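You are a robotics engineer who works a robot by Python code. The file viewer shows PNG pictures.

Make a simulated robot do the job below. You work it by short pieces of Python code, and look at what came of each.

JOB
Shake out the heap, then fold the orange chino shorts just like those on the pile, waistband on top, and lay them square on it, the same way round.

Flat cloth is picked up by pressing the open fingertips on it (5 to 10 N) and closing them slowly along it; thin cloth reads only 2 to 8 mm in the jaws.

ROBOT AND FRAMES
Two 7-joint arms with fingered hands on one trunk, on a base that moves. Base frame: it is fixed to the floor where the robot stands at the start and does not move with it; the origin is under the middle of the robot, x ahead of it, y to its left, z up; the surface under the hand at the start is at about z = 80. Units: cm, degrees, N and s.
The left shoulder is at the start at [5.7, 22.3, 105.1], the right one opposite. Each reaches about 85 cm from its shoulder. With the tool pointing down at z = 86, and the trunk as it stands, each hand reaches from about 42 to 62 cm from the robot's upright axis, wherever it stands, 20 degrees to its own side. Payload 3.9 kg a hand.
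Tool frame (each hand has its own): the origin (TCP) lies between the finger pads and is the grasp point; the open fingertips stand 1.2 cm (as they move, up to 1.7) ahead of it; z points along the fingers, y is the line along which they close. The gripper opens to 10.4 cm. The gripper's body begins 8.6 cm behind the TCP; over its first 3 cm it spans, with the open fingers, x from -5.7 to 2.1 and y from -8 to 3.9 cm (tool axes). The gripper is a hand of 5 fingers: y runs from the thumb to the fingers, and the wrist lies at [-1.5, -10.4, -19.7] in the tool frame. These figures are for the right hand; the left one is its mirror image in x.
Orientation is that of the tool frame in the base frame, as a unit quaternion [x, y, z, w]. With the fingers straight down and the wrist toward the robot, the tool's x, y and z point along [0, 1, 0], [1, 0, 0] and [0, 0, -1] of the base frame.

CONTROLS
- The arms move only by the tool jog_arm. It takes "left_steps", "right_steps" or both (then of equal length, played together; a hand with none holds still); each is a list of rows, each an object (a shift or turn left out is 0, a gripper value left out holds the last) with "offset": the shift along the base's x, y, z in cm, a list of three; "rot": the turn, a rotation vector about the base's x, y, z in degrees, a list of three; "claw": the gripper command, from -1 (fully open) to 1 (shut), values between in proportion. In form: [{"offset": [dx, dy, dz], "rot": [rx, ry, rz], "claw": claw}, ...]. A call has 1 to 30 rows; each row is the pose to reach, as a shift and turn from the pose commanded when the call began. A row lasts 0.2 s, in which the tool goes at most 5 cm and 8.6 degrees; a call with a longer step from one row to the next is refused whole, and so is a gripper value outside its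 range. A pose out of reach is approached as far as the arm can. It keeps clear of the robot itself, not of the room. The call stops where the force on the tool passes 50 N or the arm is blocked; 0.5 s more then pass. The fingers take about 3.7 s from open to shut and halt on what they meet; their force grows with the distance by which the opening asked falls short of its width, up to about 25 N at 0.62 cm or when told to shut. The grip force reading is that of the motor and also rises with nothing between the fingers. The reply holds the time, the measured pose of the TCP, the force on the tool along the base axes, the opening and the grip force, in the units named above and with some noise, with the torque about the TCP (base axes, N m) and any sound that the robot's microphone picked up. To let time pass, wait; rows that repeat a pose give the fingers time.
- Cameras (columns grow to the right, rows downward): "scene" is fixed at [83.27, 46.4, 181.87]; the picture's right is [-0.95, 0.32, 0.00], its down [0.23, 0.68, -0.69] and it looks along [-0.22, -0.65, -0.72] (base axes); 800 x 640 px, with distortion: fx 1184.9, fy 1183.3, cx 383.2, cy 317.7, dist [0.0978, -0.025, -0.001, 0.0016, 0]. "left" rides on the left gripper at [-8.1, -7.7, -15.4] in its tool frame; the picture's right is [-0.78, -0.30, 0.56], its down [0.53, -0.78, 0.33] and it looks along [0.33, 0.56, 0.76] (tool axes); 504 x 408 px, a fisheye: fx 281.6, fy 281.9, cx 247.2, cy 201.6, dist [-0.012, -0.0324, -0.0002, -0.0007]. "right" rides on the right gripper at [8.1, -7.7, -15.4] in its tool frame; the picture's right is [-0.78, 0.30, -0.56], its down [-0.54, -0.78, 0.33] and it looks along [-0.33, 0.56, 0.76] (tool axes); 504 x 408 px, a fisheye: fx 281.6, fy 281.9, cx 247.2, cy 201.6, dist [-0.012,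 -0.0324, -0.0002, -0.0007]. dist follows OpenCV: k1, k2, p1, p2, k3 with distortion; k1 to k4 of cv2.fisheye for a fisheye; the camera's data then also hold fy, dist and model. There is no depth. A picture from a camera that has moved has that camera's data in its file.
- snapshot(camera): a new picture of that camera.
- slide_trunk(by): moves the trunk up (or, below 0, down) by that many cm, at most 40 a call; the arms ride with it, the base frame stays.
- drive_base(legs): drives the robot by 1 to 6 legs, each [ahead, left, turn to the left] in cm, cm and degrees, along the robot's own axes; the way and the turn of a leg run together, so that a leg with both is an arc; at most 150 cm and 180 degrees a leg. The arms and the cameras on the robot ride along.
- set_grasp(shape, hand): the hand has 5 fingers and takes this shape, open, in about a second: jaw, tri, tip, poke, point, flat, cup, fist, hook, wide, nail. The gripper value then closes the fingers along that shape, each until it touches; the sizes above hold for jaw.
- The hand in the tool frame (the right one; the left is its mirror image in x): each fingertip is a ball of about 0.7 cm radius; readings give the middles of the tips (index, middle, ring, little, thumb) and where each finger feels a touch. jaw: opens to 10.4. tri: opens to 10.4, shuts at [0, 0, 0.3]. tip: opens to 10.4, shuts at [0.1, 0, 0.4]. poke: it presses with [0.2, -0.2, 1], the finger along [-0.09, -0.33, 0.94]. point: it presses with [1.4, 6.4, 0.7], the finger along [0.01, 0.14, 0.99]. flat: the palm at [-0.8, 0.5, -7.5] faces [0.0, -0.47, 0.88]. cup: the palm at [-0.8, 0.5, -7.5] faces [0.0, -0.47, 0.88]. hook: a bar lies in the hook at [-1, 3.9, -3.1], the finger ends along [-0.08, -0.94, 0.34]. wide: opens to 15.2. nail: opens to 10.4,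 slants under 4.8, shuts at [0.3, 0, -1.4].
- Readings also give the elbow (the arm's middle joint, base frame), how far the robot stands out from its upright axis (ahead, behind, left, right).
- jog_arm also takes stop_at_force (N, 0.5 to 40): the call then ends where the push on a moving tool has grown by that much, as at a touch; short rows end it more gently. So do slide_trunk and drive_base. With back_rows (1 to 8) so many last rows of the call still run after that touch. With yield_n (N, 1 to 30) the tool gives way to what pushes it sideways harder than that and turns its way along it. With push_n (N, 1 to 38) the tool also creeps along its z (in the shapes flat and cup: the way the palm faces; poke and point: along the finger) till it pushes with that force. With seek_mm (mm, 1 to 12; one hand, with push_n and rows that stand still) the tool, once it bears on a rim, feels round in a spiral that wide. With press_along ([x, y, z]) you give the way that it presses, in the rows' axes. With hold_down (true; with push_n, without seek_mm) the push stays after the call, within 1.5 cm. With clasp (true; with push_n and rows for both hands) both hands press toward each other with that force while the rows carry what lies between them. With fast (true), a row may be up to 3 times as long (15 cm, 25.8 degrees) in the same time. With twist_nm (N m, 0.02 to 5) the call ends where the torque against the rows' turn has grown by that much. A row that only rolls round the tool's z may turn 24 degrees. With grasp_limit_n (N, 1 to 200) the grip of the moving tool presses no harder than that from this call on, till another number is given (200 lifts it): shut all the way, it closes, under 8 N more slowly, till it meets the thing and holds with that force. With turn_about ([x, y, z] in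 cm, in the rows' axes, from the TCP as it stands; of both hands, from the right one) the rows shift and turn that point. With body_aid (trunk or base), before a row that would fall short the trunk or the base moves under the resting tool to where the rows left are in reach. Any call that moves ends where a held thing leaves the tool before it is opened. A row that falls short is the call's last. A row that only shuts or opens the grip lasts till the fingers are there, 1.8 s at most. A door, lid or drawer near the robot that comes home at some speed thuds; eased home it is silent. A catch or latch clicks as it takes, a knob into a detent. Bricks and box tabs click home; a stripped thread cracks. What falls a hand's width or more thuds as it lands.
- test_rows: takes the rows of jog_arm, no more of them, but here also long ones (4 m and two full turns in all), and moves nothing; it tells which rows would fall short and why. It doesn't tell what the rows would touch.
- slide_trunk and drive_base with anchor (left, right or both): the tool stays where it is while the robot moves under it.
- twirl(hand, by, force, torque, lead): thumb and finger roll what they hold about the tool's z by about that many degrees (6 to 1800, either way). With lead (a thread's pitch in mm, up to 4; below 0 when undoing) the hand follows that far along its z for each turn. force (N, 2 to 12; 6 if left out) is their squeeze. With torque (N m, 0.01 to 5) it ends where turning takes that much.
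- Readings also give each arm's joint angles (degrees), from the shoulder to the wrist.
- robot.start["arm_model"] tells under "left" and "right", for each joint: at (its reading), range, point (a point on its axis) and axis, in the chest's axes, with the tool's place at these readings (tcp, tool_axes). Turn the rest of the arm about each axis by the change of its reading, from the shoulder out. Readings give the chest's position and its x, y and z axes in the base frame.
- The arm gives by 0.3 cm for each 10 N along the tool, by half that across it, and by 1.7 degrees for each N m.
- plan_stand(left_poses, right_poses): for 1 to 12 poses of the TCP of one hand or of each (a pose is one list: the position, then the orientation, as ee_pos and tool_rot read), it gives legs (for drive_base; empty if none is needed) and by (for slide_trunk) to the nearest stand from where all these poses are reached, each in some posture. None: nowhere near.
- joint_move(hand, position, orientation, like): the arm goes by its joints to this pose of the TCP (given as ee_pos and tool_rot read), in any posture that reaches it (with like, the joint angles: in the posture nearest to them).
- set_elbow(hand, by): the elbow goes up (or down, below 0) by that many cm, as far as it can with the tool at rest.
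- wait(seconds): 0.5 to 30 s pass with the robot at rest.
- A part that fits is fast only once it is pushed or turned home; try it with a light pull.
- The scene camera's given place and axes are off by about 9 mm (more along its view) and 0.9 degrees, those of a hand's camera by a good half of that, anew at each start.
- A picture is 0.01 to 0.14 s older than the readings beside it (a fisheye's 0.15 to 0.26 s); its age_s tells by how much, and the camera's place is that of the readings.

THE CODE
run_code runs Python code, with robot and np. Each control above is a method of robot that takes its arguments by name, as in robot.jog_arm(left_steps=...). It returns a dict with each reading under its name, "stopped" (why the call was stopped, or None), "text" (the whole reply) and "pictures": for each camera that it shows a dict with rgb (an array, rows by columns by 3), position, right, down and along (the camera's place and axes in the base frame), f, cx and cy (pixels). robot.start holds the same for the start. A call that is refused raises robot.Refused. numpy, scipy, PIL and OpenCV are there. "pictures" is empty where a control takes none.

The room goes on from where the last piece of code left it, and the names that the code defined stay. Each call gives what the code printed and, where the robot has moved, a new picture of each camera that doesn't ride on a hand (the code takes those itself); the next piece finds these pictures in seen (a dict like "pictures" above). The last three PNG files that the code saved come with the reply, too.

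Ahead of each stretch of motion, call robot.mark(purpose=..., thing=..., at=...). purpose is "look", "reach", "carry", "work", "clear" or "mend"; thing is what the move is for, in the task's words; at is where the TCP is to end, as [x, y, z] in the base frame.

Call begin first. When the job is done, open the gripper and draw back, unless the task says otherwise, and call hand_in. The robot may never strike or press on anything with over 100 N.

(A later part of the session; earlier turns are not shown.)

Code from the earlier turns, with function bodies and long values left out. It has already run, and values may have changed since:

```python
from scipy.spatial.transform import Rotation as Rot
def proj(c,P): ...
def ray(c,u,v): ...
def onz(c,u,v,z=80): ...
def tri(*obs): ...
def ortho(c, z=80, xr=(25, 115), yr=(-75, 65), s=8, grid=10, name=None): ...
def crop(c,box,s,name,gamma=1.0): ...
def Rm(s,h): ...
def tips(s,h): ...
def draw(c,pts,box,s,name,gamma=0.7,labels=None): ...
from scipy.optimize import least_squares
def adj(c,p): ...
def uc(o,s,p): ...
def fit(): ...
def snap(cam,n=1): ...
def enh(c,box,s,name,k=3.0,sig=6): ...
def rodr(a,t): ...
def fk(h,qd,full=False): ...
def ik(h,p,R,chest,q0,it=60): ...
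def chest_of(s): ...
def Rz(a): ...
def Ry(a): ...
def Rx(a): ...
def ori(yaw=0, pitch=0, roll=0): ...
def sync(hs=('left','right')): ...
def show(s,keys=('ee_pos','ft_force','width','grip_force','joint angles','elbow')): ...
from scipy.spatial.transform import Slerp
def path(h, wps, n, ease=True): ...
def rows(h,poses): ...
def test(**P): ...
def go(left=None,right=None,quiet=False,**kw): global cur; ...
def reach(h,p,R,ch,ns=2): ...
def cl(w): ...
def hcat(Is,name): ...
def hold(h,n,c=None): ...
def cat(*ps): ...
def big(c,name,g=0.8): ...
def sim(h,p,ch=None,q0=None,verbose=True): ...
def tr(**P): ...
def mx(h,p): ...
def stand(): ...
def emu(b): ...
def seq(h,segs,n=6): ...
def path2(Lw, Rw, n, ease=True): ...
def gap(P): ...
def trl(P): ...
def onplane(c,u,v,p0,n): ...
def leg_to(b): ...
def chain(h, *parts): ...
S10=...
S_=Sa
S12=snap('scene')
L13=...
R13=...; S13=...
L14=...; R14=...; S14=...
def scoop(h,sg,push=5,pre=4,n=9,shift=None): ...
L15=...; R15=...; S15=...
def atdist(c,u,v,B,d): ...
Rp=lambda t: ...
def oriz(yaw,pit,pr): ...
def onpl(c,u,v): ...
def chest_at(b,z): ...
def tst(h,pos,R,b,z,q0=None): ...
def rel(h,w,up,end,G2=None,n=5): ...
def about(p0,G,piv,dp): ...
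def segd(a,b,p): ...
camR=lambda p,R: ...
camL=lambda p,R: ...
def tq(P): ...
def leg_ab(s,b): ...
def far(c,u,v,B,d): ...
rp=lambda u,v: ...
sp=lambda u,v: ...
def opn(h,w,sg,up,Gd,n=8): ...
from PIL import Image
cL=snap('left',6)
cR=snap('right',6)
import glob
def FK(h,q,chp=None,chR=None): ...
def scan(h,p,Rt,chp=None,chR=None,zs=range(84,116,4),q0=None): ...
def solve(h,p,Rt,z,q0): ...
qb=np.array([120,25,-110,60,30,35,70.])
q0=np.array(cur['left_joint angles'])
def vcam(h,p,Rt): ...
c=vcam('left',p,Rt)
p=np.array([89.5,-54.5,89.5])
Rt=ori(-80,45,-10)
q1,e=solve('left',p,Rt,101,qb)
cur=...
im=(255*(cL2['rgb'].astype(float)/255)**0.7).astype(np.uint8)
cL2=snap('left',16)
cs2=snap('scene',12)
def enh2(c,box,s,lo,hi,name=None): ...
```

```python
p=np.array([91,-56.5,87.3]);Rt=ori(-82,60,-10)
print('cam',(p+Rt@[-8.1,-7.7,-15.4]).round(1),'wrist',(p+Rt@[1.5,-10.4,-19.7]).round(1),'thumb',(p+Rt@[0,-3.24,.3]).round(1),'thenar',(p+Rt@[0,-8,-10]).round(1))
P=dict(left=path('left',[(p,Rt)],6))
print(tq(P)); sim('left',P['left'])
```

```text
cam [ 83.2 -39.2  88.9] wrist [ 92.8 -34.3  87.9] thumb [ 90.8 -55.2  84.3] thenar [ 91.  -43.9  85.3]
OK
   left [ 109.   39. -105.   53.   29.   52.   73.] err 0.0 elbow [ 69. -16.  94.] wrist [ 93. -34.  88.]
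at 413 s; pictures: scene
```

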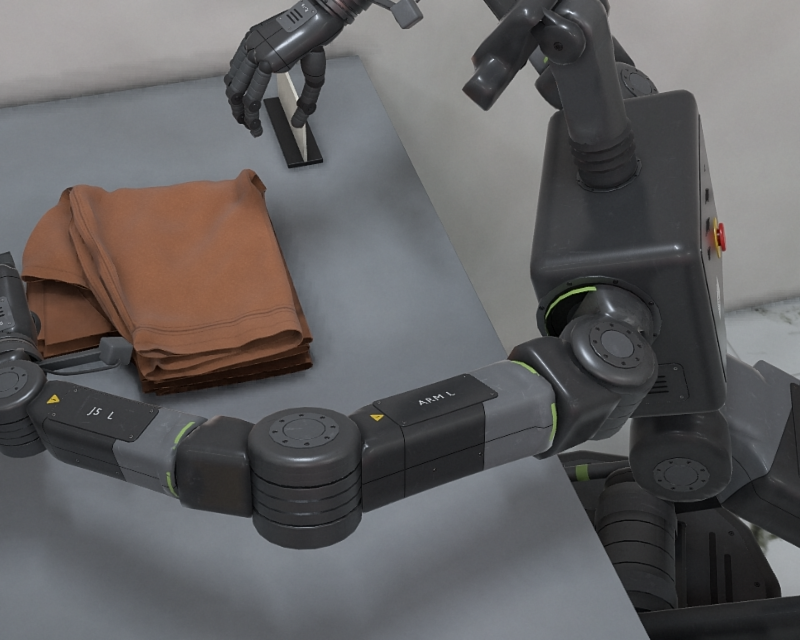

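```python
robot.mark(purpose='reach',thing='far hem corner of the orange chino shorts',at=p.tolist())
go(**P,stop_at_force=6)
cL3=snap('left',12)
Image.fromarray(cL3['rgb'].astype(np.uint8)).resize((1260,1020),Image.LANCZOS).save('a.png')
uv=proj(cL3,np.array([[88.6,-61.8,86.3]]))[0];print(uv)
u0,v0=int(uv[0])-20,int(uv[1])-60
enh2(cL3,(u0,v0,u0+130,v0+110),10,5,190,'b.png');print(u0,v0)
```

```text
stopped: None t 414.8
left {'ee_pos': [90.98, -56.47, 87.3], 'ft_force': [-0.4, 0.3, 0.1], 'width': 4.94, 'grip_force': 0.2, 'joint angles': [108.6, 39.6, -104.7, 53.2, 28.3, 51.8, 73.1], 'elbow': [69.1, -15.7, 94.1]}
right {'ee_pos': [57.05, -61.93, 100.94], 'ft_force': [0.5, -0.7, -0.1], 'width': 3.92, 'grip_force': 0.1, 'joint angles': [139.2, 41.7, -78.2, 114.7, -86.7, 70.5, -137.3], 'elbow': [24.1, -87.2, 108.1]}
[16.68, -34.4, -29.2] [22.69, -37.52, 95.8] [-8.8, 30.3]
[291.61 234.7 ]
271 174
at 415 s; pictures: scene, a.png, b.png
```

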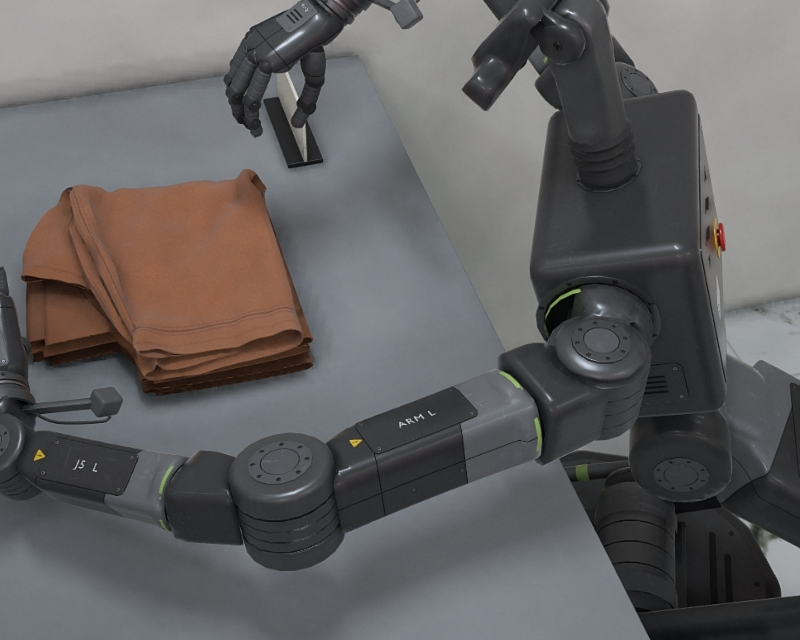

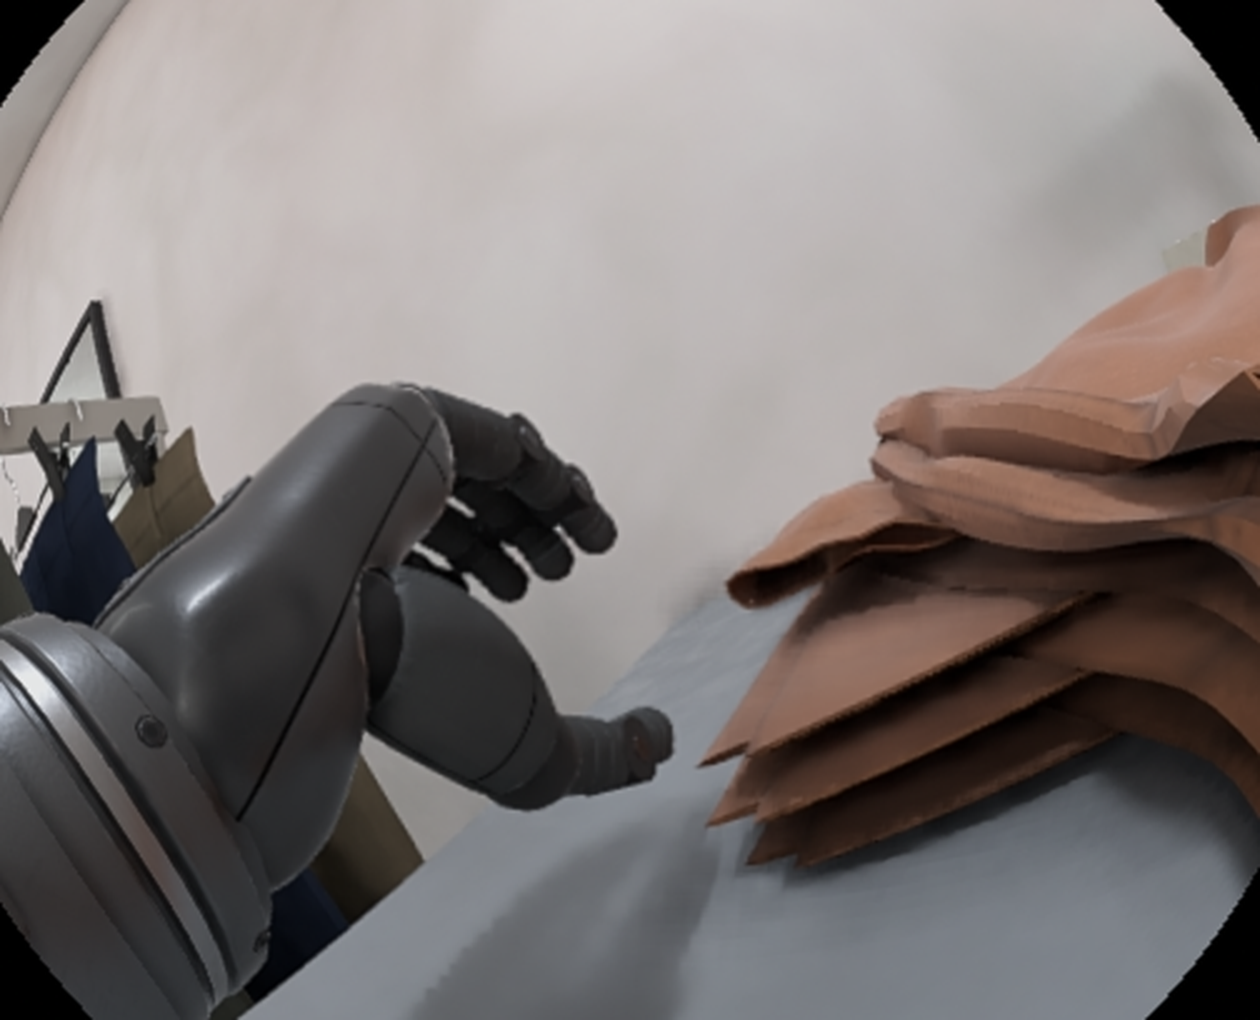

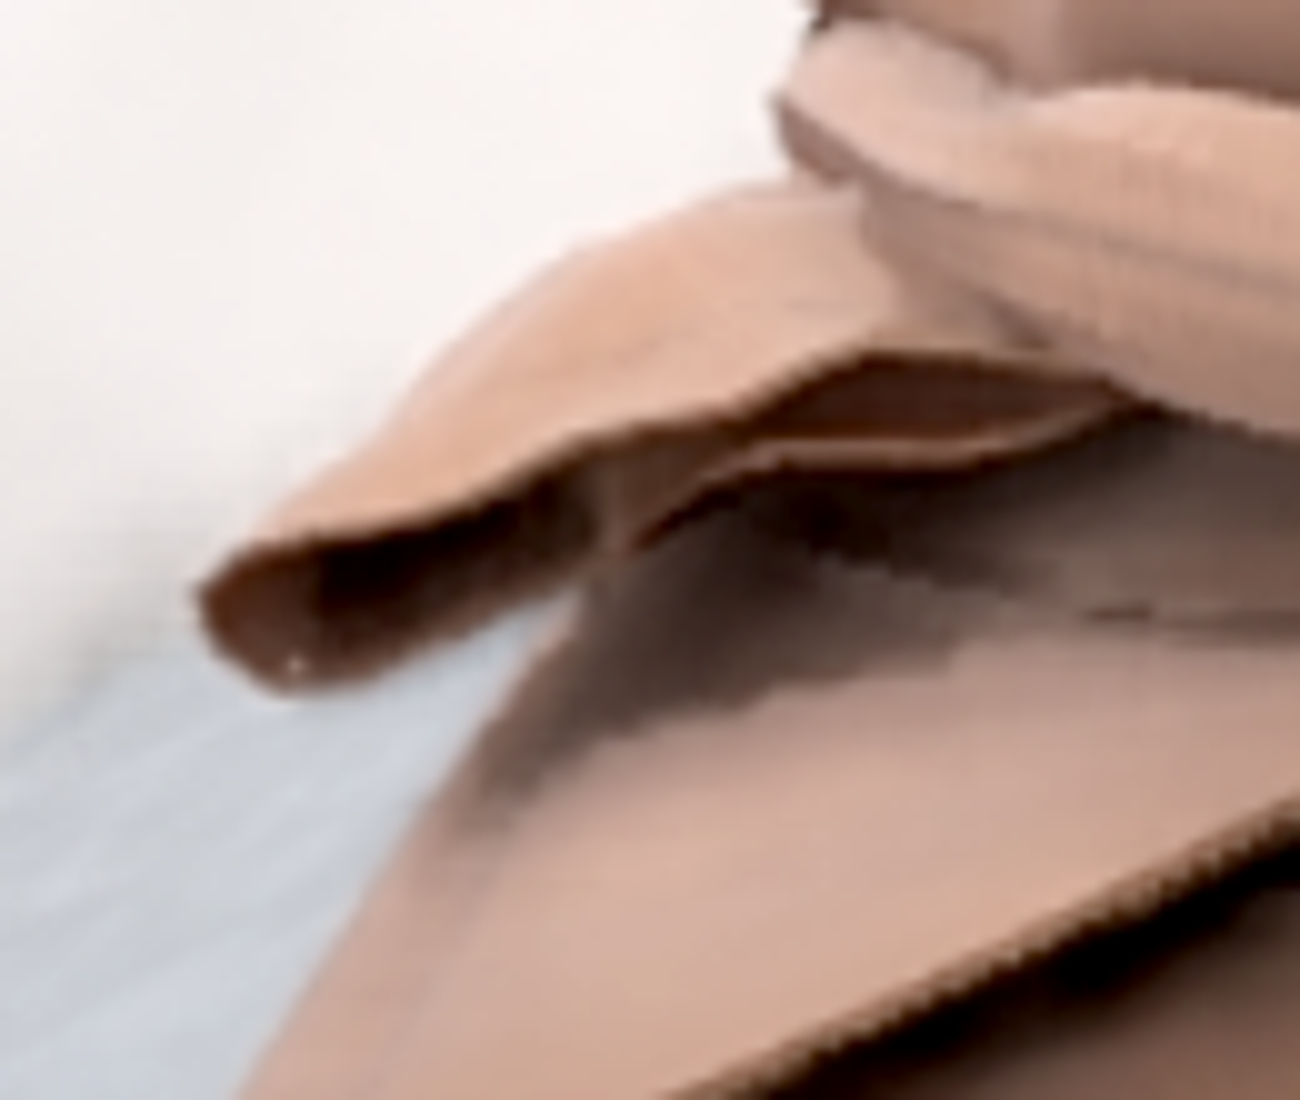

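```python
cR3=snap('right',16);cs3=snap('scene',16)
enh2(cR3,(110,210,270,350),8,5,170,'a.png')
enh2(cs3,(0,150,340,410),4,10,170,'b.png')
enh2(cL3,(330,80,504,300),6,5,190,'c.png')
```

```text
at 415 s; pictures: a.png, b.png, c.png
```

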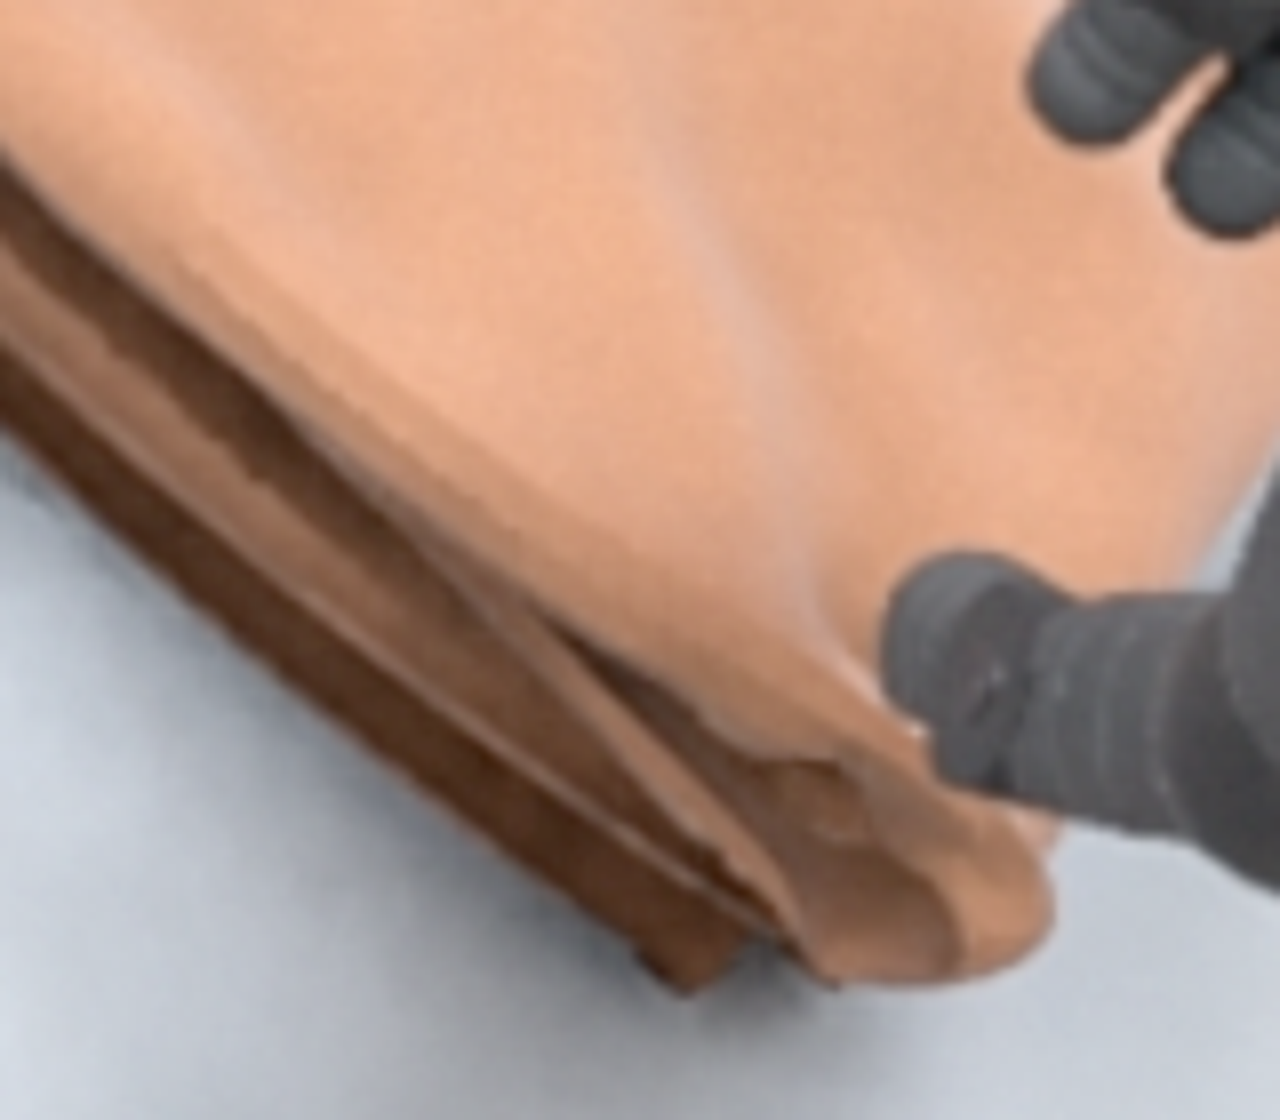

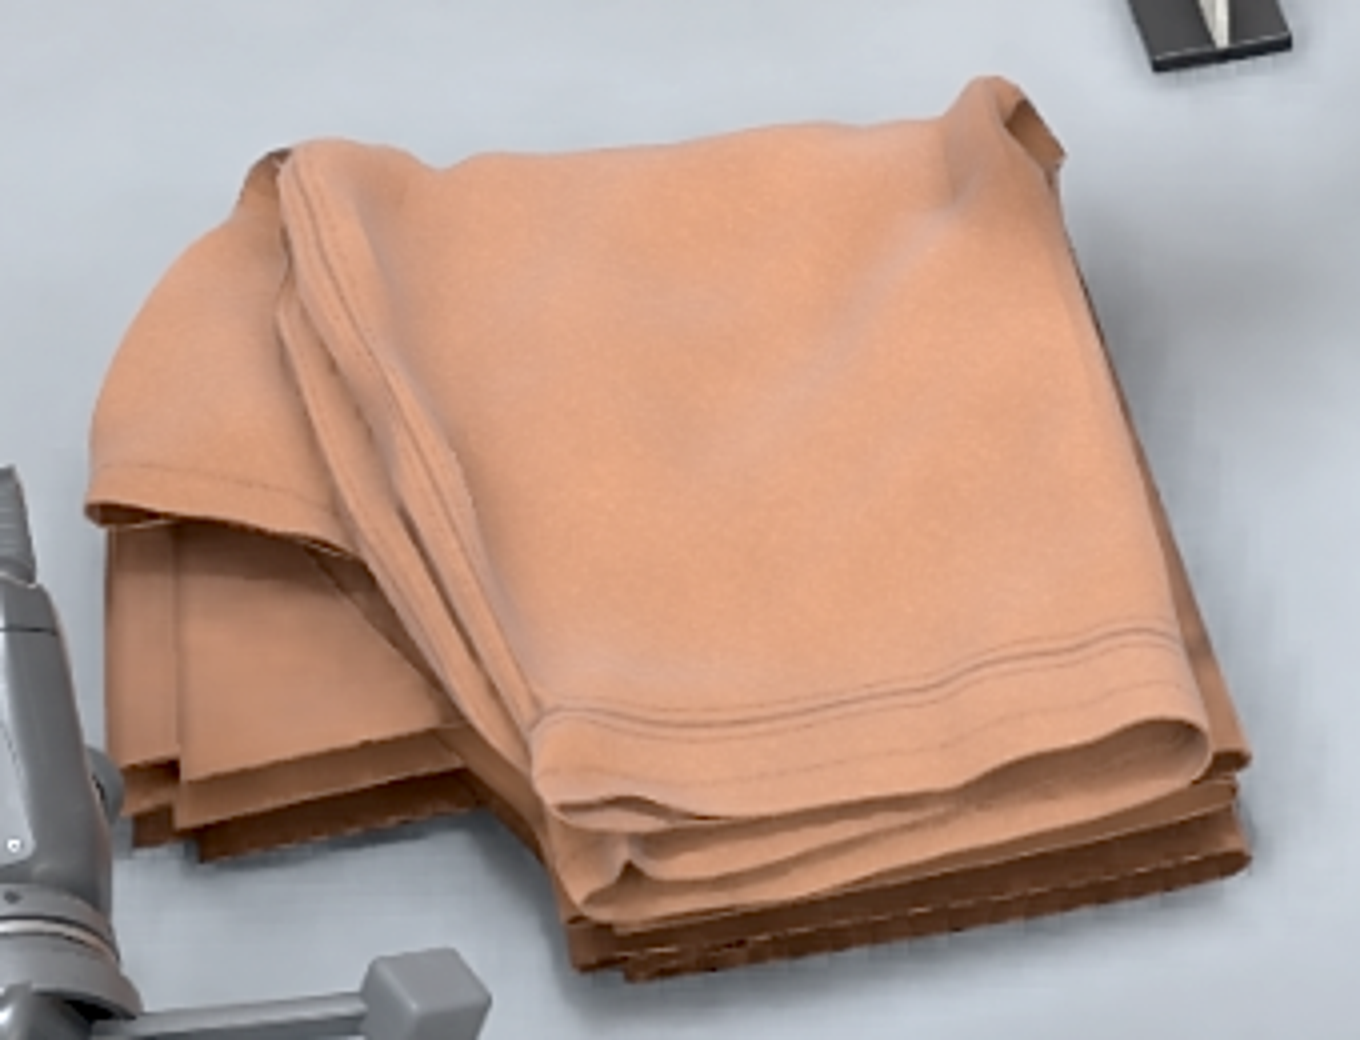

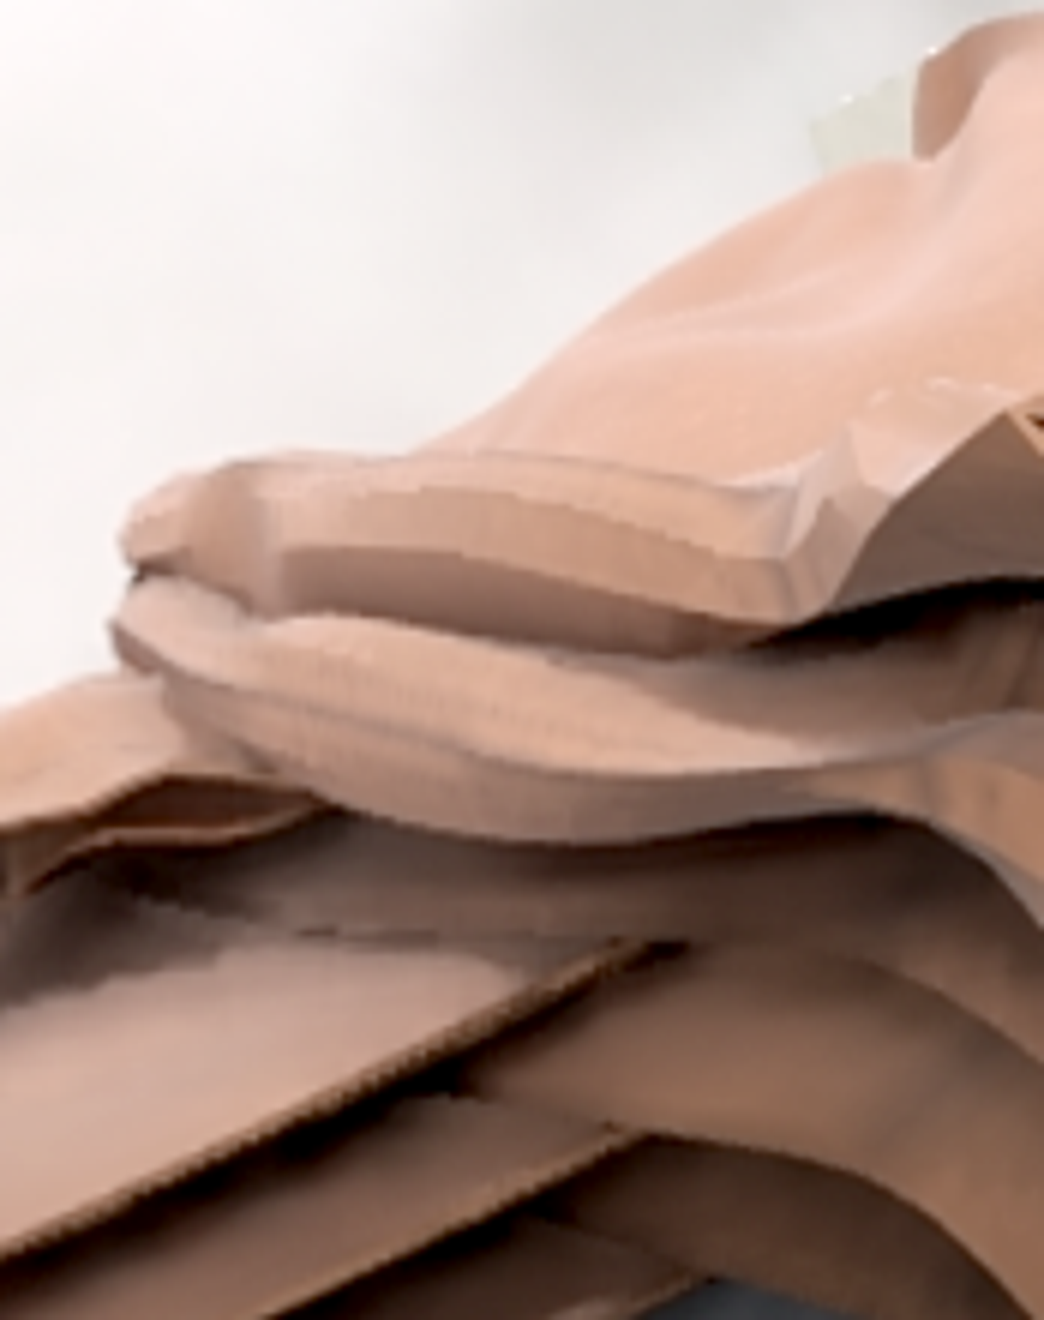

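```python
import os
fs=sorted(glob.glob('*.png'),key=os.path.getmtime)
print([(f,int(os.path.getmtime(f)-os.path.getmtime(fs[-1]))) for f in fs][-60:]); print(os.getcwd())
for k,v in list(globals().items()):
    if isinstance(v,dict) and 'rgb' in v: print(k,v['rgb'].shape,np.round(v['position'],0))
```

```text
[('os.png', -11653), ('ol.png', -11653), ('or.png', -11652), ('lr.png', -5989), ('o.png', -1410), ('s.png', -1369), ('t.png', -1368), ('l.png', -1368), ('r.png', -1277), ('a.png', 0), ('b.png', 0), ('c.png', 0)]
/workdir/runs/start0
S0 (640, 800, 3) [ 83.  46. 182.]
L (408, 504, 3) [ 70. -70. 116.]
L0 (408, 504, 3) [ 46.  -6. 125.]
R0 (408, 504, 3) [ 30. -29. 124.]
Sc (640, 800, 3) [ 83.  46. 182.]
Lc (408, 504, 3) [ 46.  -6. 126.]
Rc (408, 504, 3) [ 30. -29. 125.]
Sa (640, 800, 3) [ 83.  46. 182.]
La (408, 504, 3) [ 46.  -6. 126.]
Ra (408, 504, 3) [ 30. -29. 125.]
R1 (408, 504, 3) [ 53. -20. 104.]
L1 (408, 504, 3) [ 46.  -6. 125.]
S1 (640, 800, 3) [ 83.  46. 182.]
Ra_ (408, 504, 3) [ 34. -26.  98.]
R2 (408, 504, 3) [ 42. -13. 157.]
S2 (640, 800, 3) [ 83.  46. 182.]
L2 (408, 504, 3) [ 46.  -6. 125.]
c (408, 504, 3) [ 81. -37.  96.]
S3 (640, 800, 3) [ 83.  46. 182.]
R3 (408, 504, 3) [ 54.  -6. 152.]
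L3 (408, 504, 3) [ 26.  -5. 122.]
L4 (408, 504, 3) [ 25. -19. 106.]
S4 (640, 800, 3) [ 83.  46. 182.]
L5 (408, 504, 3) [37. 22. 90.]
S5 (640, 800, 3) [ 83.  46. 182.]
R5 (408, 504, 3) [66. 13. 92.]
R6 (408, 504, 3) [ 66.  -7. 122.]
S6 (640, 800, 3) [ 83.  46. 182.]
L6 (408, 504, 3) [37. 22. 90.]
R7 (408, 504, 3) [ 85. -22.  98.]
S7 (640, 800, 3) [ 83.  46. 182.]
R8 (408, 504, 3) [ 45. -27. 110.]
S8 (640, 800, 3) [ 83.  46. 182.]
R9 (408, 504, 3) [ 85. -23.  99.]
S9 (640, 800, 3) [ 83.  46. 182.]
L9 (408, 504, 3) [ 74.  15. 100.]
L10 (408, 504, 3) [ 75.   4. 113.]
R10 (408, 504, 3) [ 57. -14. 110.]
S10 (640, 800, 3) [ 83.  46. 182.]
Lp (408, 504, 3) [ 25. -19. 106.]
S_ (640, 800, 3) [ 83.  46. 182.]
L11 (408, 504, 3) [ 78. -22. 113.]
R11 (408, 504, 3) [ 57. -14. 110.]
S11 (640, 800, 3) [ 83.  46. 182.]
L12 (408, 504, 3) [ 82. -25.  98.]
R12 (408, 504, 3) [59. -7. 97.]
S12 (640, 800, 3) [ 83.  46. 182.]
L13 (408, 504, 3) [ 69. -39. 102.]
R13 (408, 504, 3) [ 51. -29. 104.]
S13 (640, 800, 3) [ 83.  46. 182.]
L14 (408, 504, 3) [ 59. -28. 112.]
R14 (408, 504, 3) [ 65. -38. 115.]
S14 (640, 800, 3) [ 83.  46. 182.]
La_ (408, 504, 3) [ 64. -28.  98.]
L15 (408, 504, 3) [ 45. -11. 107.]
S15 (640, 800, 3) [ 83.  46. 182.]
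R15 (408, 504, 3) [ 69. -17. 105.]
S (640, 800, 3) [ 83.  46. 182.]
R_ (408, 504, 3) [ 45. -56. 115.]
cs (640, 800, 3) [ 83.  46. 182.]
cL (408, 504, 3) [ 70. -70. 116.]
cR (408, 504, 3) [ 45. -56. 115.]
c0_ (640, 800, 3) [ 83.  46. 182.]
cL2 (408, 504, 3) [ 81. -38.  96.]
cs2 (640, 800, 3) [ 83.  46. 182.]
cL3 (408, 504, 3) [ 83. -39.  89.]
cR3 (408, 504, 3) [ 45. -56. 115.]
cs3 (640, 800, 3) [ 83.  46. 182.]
at 415 s; pictures: none, as the robot has not moved
```

```python
ims=[Image.fromarray(c['rgb'].astype(np.uint8)).crop((0,150,640,640)) for c in (S10,S12,S13,S14,S15,S_)]
I=Image.new('RGB',(1920,980))
for i,im in enumerate(ims): I.paste(im,((i%3)*640,(i//3)*490))
I.save('a.png')
ims=[Image.fromarray(c['rgb'].astype(np.uint8)) for c in (L13,R13,L14,R14,L15,R15)]
I=Image.new('RGB',(1512,816))
for i,im in enumerate(ims): I.paste(im,((i%3)*504,(i//3)*408))
I.save('b.png')
Image.open('o.png').save('c.png')
```

```text
at 415 s; pictures: a.png, b.png, c.png
```

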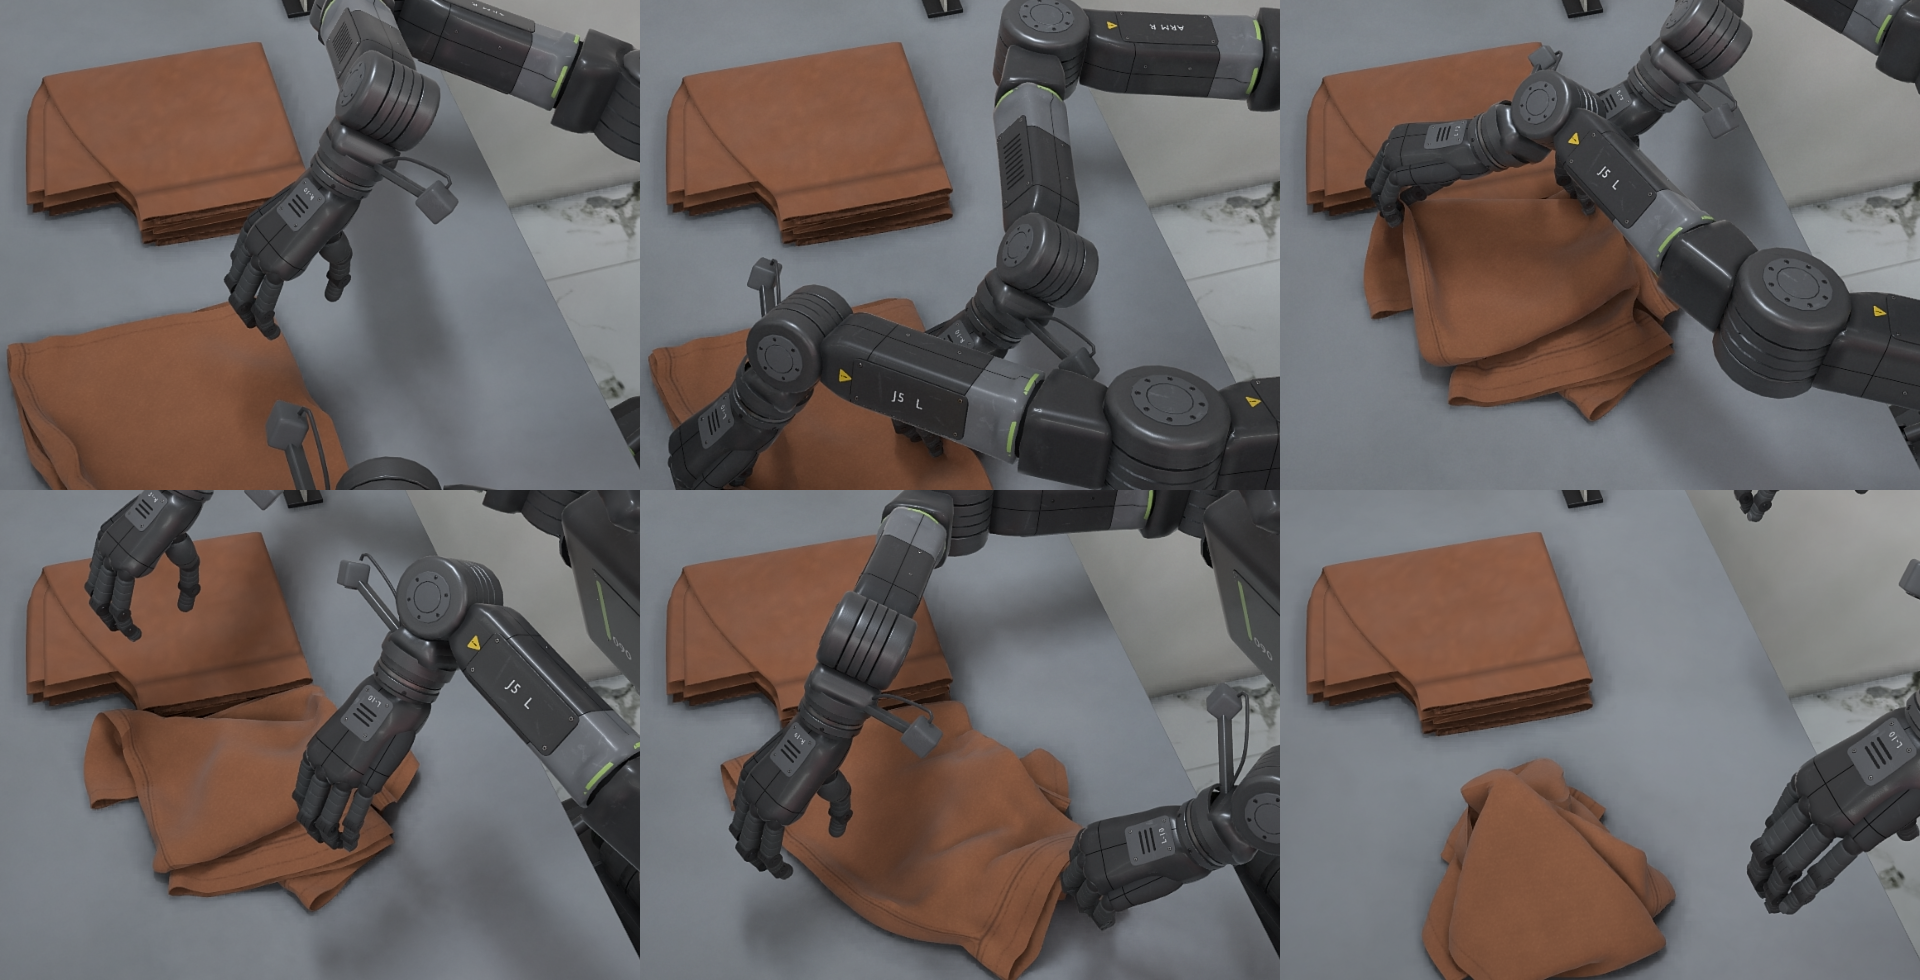

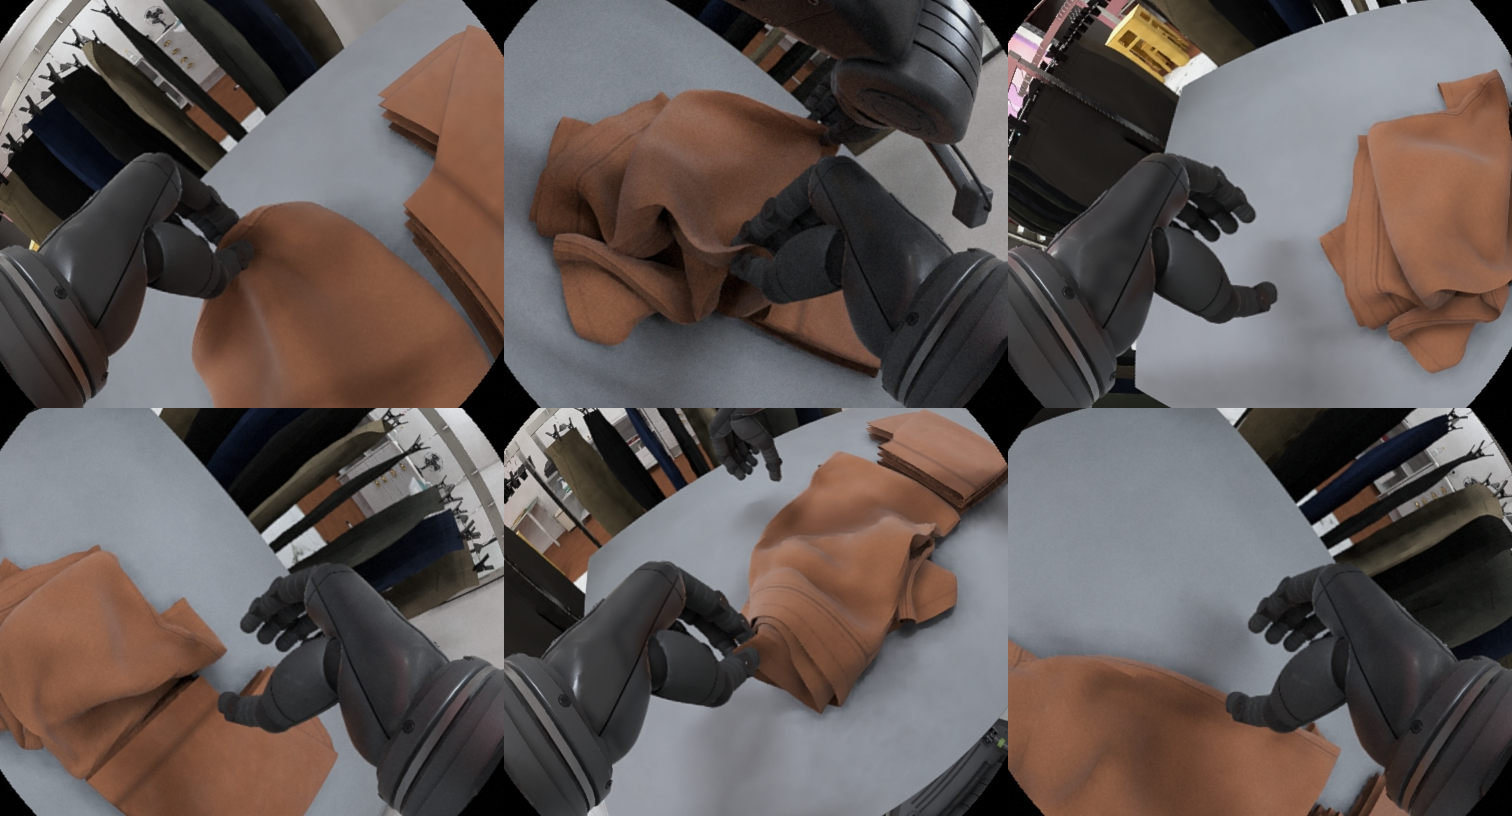

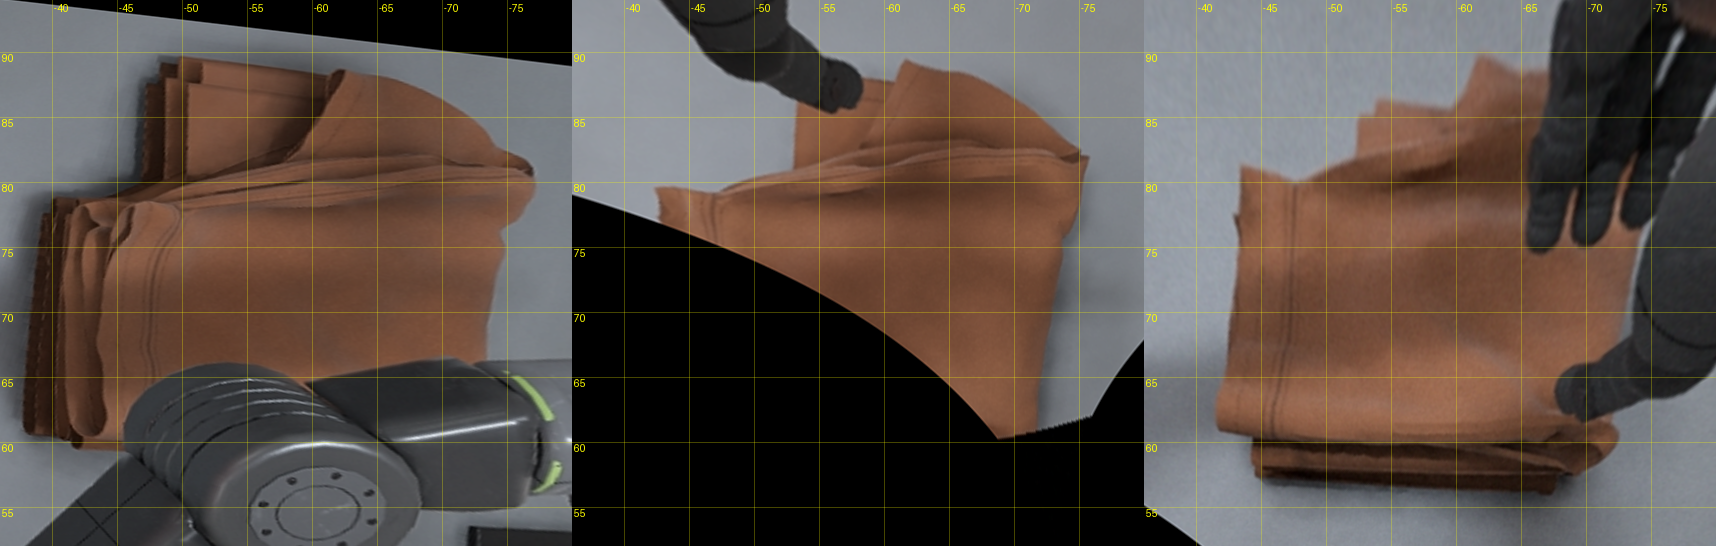

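```python
def RX(a): return Rot.from_euler('x',a,degrees=True).as_matrix()
def track(h,wps,ch,q0,n=8,verbose=True):
    q=np.array(q0,float);p0,R0_,_=FK(h,q,*ch);out=[]
    for p1,R1_ in wps:
        p1=np.array(p1,float);sl=Slerp([0,1],Rot.from_matrix([R0_,R1_]));emax=0;ey=[];ez=[]
        for s_ in np.linspace(0,1,n+1)[1:]:
            r=ik(h,p0+(p1-p0)*s_,sl(s_).as_matrix(),ch,q);q=r[0]
            pp,RR,pts=FK(h,q,*ch);emax=max(emax,np.linalg.norm(pp-(p0+(p1-p0)*s_))+np.degrees(Rot.from_matrix(RR@sl(s_).as_matrix().T).magnitude())/5);ey.append(pts[3][1]);ez.append(pts[3][2])
        if verbose: print(' ',h,p1.round(0),np.round(q),'err',round(emax,1),'el',pts[3].round(0),'wr',pts[5].round(0),'min el y,z',round(min(ey)),round(min(ez)))
        p0,R0_=p1,R1_;out.append(q.copy())
    return out
for cz in (106,111):
    ch_=chest_at(stand(),cz);print('chest',cz,np.round(ch_[0],1))
    GL=ori(-80,45,0)
    dz=cz-95.8
    qL=track('left',[((91,-56.5,87.3+dz),ori(-82,60,-10))],ch_,cur['left_joint angles'])[-1]
    track('left',[((76.5,-38,86),GL),((76.3,-46,86),GL),((76.3,-58,110),RX(15)@GL),((76.3,-52,134),RX(20)@GL),((76.3,-70,120),RX(20)@GL),((76,-72,110),RX(15)@GL),((76,-60,97),RX(5)@GL),((76.3,-47,86),GL),((76.3,-38,88),GL)],ch_,qL)
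    qR=track('right',[((57,-62,101+dz),ori(10,12,0))],ch_,cur['right_joint angles'])[-1]
    for yw in (20,):
        GR=ori(yw,45,0)
        track('right',[((55,-45,88),GR),((62,-44,86),GR),((62,-56,110),RX(50)@GR),((62,-50,134),RX(70)@GR),((62,-68,120),RX(70)@GR),((62,-70,110),RX(55)@GR),((62,-58,97),RX(25)@GR),((62,-45,86),GR),((54,-47,88),GR)],ch_,qR)
```

```text
chest 106 [ 18.2 -35.2 106. ]
  left [ 91. -56.  98.] [  95.   20. -107.   14.   29.   69.   83.] err 0.0 el [ 64. -25. 102.] wr [ 93. -34.  98.] min el y,z -25 102
  left [ 76. -38.  86.] [  99.   75. -113.  100.   23.   28.   56.] err 0.0 el [ 57.   5. 104.] wr [ 74. -17.  93.] min el y,z -16 104
  left [ 76. -46.  86.] [  94.   65. -106.   99.   31.   19.   49.] err 0.0 el [ 60.   0. 103.] wr [ 74. -25.  93.] min el y,z 0 103
  left [ 76. -58. 110.] [ 150.   28. -144.   83.   18.   23.  109.] err 0.0 el [ 57. -15. 127.] wr [ 74. -39. 122.] min el y,z -15 106
  left [ 76. -52. 134.] [ 156.   15. -144.   33.    4.   71.  137.] err 0.0 el [ 53. -20. 131.] wr [ 74. -34. 147.] min el y,z -20 128
  left [ 76. -70. 120.] [ 141.    1. -142.   37.    6.   47.  137.] err 0.0 el [ 55. -30. 126.] wr [ 74. -52. 133.] min el y,z -30 126
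  left [ 76. -72. 110.] [ 136.    9. -135.   58.    8.   24.  126.] err 0.0 el [ 58. -28. 124.] wr [ 74. -53. 122.] min el y,z -30 124
  left [ 76. -60.  97.] [ 115.   43. -113.   92.   -1.    5.  100.] err 0.0 el [ 64. -11. 111.] wr [ 74. -39. 105.] min el y,z -25 111
  left [ 76. -47.  86.] [ 75.  64. -82.  98.  -2.  16.  77.] err 0.0 el [59.  0. 99.] wr [ 74. -26.  93.] min el y,z -10 99
  left [ 76. -38.  88.] [ 74.  77. -80. 102.  -0.  26.  77.] err 0.0 el [ 55.   6. 102.] wr [ 74. -17.  95.] min el y,z 1 99
  right [ 57. -62. 111.] [ 129.   40.  -83.  107.  -87.   66. -144.] err 0.0 el [ 21. -85. 119.] wr [ 43. -66. 128.] min el y,z -85 119
  right [ 55. -45.  88.] [  16.    4.  -36.  136. -161.   58. -169.] err 3.5 el [ 15. -60.  73.] wr [ 36. -55.  95.] min el y,z -86 73
  right [ 62. -44.  86.] [  24.    1.  -38.  121. -161.   50. -169.] err 3.5 el [ 20. -61.  74.] wr [ 43. -54.  92.] min el y,z -61 73
  right [ 62. -56. 110.] [  45.   -2.  -12.  123. -138.   61. -143.] err 0.7 el [ 30. -65.  80.] wr [ 42. -67. 108.] min el y,z -65 75
  right [ 62. -50. 134.] [  81.  -20.  -10.  111. -159.   77. -109.] err 0.0 el [ 42. -61.  98.] wr [ 42. -59. 128.] min el y,z -64 82
  right [ 62. -68. 120.] [  60.   -2.    6.  111. -128.   67. -133.] err 0.0 el [ 34. -69.  86.] wr [ 42. -77. 114.] min el y,z -69 86
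  right [ 62. -70. 110.] [  49.    4.    7.  109. -115.   64. -157.] err 0.0 el [ 29. -70.  82.] wr [ 42. -80. 107.] min el y,z -70 82
  right [ 62. -58.  97.] [  36.   13.  -19.  121. -130.   49. -169.] err 0.0 el [ 21. -70.  78.] wr [ 42. -69.  99.] min el y,z -70 78
  right [ 62. -45.  86.] [  26.    4.  -39.  121. -161.   49. -169.] err 2.7 el [ 20. -62.  74.] wr [ 43. -55.  93.] min el y,z -70 74
  right [ 54. -47.  88.] [  19.   11.  -37.  138. -161.   55. -169.] err 2.6 el [ 14. -64.  74.] wr [ 35. -56.  95.] min el y,z -64 74
chest 111 [ 17.4 -34.8 111. ]
  left [ 91. -56. 102.] [  90.   17. -108.    7.   29.   71.   84.] err 0.6 el [ 63. -26. 107.] wr [ 92. -34. 103.] min el y,z -26 107
  left [ 76. -38.  86.] [  85.   71. -109.   93.   29.   32.   46.] err 0.0 el [ 57.   3. 107.] wr [ 74. -17.  93.] min el y,z -17 107
  left [ 76. -46.  86.] [  82.   61. -103.   92.   36.   24.   41.] err 0.0 el [ 60.  -1. 106.] wr [ 74. -25.  93.] min el y,z -1 106
  left [ 76. -58. 110.] [ 141.   29. -144.   85.   27.   19.   96.] err 0.0 el [ 58. -15. 130.] wr [ 74. -39. 122.] min el y,z -15 108
  left [ 76. -52. 134.] [ 155.   21. -144.   50.    3.   59.  134.] err 0.0 el [ 52. -17. 136.] wr [ 74. -34. 147.] min el y,z -17 131
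  left [ 76. -70. 120.] [ 136.    4. -140.   45.    6.   39.  133.] err 0.0 el [ 55. -29. 130.] wr [ 74. -52. 133.] min el y,z -29 130
  left [ 76. -72. 110.] [ 127.   10. -133.   60.    6.   20.  121.] err 0.0 el [ 59. -27. 126.] wr [ 74. -53. 122.] min el y,z -28 126
  left [ 76. -60.  97.] [ 100.   42. -105.   89.   -3.    5.   95.] err 0.0 el [ 64. -11. 112.] wr [ 74. -39. 105.] min el y,z -25 112
  left [ 76. -47.  86.] [ 61.  59. -74.  91.  -3.  19.  72.] err 0.0 el [ 58.  -1. 100.] wr [ 74. -26.  93.] min el y,z -10 100
  left [ 76. -38.  88.] [ 57.  72. -70.  96.   0.  28.  70.] err 0.0 el [ 55.   5. 104.] wr [ 74. -17.  95.] min el y,z 0 101
  right [ 57. -62. 116.] [ 126.   39.  -85.  105.  -87.   64. -146.] err 0.0 el [ 21. -84. 124.] wr [ 43. -66. 133.] min el y,z -84 124
  right [ 55. -45.  88.] [  10.   10.  -38.  130. -161.   45. -169.] err 3.6 el [ 11. -62.  78.] wr [ 36. -55.  94.] min el y,z -86 78
  right [ 62. -44.  86.] [  19.    5.  -41.  115. -161.   39. -169.] err 3.6 el [ 17. -62.  79.] wr [ 43. -54.  92.] min el y,z -62 78
  right [ 62. -56. 110.] [  37.    8.  -18.  121. -135.   47. -142.] err 0.4 el [ 24. -68.  84.] wr [ 42. -67. 108.] min el y,z -68 80
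  right [ 62. -50. 134.] [  69.  -17.  -13.  116. -158.   72. -110.] err 0.0 el [ 40. -61.  98.] wr [ 42. -59. 128.] min el y,z -67 85
  right [ 62. -68. 120.] [  49.    3.    2.  111. -122.   57. -136.] err 0.0 el [ 30. -69.  88.] wr [ 42. -77. 114.] min el y,z -69 88
  right [ 62. -70. 110.] [  39.   10.    2.  107. -108.   54. -163.] err 0.0 el [ 24. -70.  85.] wr [ 42. -80. 107.] min el y,z -70 85
  right [ 62. -58.  97.] [  31.   23.  -28.  116. -127.   34. -169.] err 0.0 el [ 17. -73.  84.] wr [ 42. -69.  99.] min el y,z -74 83
  right [ 62. -45.  86.] [  20.    8.  -42.  115. -161.   38. -169.] err 2.8 el [ 17. -63.  79.] wr [ 43. -55.  92.] min el y,z -73 79
  right [ 54. -47.  88.] [  19.   23.  -44.  131. -161.   40. -169.] err 2.8 el [ 11. -70.  81.] wr [ 35. -57.  95.] min el y,z -70 79
at 415 s; pictures: none, as the robot has not moved
```

```python
def solve2(h,p,Rt,z,q0,ch):
    rg=np.array(robot.start['arm_model'][h]['range']);p=np.array(p,float)
    def f(q):
        pp,RR,pts=FK(h,q,*ch)
        return np.r_[pp-p,30*Rot.from_matrix(RR@Rt.T).as_rotvec(),0.05*(pts[3][2]-z),0.0003*(q-q0)]
    r=least_squares(f,q0,bounds=(rg[:,0]+3,rg[:,1]-3));return r.x,np.linalg.norm(r.fun[:6])
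print(robot.start['arm_model']['right']['range'],robot.start['arm_model']['right']['at'])
ch_=chest_at(stand(),107)
for o in[(20,45,0),(0,45,0),(35,45,0)]:
  for q0 in([100,40,-80,115,90,-50,40],[100,40,-80,115,-90,50,-130],[100,40,-80,115,-90,50,130]):
    for z in(88,96,104,112):
        q,e=solve2('right',(62,-44,86),ori(*o),z,np.array(q0,float),ch_)
        pts=FK('right',q,*ch_)[2]
        print(o,z,q.round(0),round(e,2),pts[3].round(0))
```

```text
[[-66.0, 170.0], [-23.0, 147.0], [-147.0, 147.0], [2.0, 144.0], [-164.0, 164.0], [-115.0, 115.0], [-172.0, 172.0]] [145.44, 82.74, -87.53, 118.01, -83.65, 99.47, -144.26]
(20, 45, 0) 88 [ 61.  23. -80. 120. -10. -45.  66.] 0.0 [ 26. -78.  88.]
(20, 45, 0) 96 [ 79.  24. -99. 120. -17. -49.  90.] 0.0 [ 30. -80.  96.]
(20, 45, 0) 104 [  96.   19. -115.  120.  -21.  -55.  110.] 0.0 [ 33. -79. 104.]
(20, 45, 0) 112 [ 111.    9. -131.  120.  -23.  -62.  131.] 0.0 [ 36. -75. 112.]
(20, 45, 0) 88 [  33.   11.  -47.  118. -161.   43. -169.] 2.14 [ 21. -68.  78.]
(20, 45, 0) 96 [  33.   11.  -47.  118. -161.   43. -169.] 2.14 [ 21. -68.  78.]
(20, 45, 0) 104 [  33.   11.  -47.  118. -161.   43. -169.] 2.14 [ 21. -68.  78.]
(20, 45, 0) 112 [  33.   11.  -47.  118. -161.   43. -169.] 2.14 [ 21. -68.  78.]
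(20, 45, 0) 88 [ 61.  23. -80. 120. -10. -45.  66.] 0.0 [ 26. -78.  88.]
(20, 45, 0) 96 [ 79.  24. -99. 120. -17. -49.  90.] 0.0 [ 30. -80.  96.]
(20, 45, 0) 104 [  96.   19. -115.  120.  -21.  -55.  110.] 0.0 [ 33. -79. 104.]
(20, 45, 0) 112 [ 111.    9. -131.  120.  -23.  -62.  131.] 0.0 [ 36. -75. 112.]
(0, 45, 0) 88 [ 64.  13. -88. 120. -22. -76.  77.] 0.0 [ 31. -74.  88.]
(0, 45, 0) 96 [  81.   11. -103.  120.  -16.  -82.   94.] 0.0 [ 35. -75.  96.]
(0, 45, 0) 104 [  96.    6. -116.  120.   -9.  -86.  111.] 0.0 [ 38. -73. 104.]
(0, 45, 0) 112 [ 110.   -3. -128.  120.   -1.  -88.  129.] 0.0 [ 40. -69. 112.]
(0, 45, 0) 88 [ 130.  -20. -135.  120. -161.   83.  -29.] 2.84 [ 40. -58. 121.]
(0, 45, 0) 96 [ 130.  -20. -135.  120. -161.   83.  -29.] 2.84 [ 40. -58. 121.]
(0, 45, 0) 104 [ 131.  -20. -135.  120. -161.   83.  -29.] 2.84 [ 40. -58. 121.]
(0, 45, 0) 112 [ 131.  -20. -135.  120. -161.   83.  -29.] 2.84 [ 40. -58. 121.]
(0, 45, 0) 88 [ 64.  13. -88. 120. -22. -76.  77.] 0.0 [ 31. -74.  88.]
(0, 45, 0) 96 [  81.   11. -103.  120.  -16.  -82.   94.] 0.0 [ 35. -75.  96.]
(0, 45, 0) 104 [  96.    6. -116.  120.   -9.  -86.  111.] 0.0 [ 38. -73. 104.]
(0, 45, 0) 112 [ 110.   -3. -128.  120.   -1.  -88.  129.] 0.0 [ 40. -69. 112.]
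(35, 45, 0) 88 [ 60.  27. -73. 114.  19. -24.  38.] 0.0 [ 25. -79.  88.]
(35, 45, 0) 96 [ 78.  29. -94. 114. -13. -23.  84.] 0.0 [ 28. -82.  96.]
(35, 45, 0) 104 [  95.   25. -113.  114.  -35.  -30.  119.] 0.0 [ 31. -82. 104.]
(35, 45, 0) 112 [ 111.   15. -132.  114.  -44.  -42.  143.] 0.0 [ 34. -78. 112.]
(35, 45, 0) 88 [  60.   27.  -73.  114. -161.   24. -142.] 0.0 [ 25. -79.  88.]
(35, 45, 0) 96 [  60.   27.  -73.  114. -161.   24. -142.] 0.05 [ 25. -79.  88.]
(35, 45, 0) 104 [  60.   27.  -73.  114. -161.   23. -142.] 0.1 [ 25. -79.  88.]
(35, 45, 0) 112 [  60.   27.  -74.  114. -161.   23. -141.] 0.15 [ 25. -79.  88.]
(35, 45, 0) 88 [ 60.  27. -73. 114.  19. -24.  38.] 0.0 [ 25. -79.  88.]
(35, 45, 0) 96 [ 78.  29. -94. 114. -14. -23.  84.] 0.0 [ 28. -82.  96.]
(35, 45, 0) 104 [  95.   25. -113.  114.  -35.  -30.  119.] 0.0 [ 31. -82. 104.]
(35, 45, 0) 112 [ 111.   15. -132.  114.  -44.  -42.  143.] 0.0 [ 34. -78. 112.]
at 415 s; pictures: none, as the robot has not moved
```

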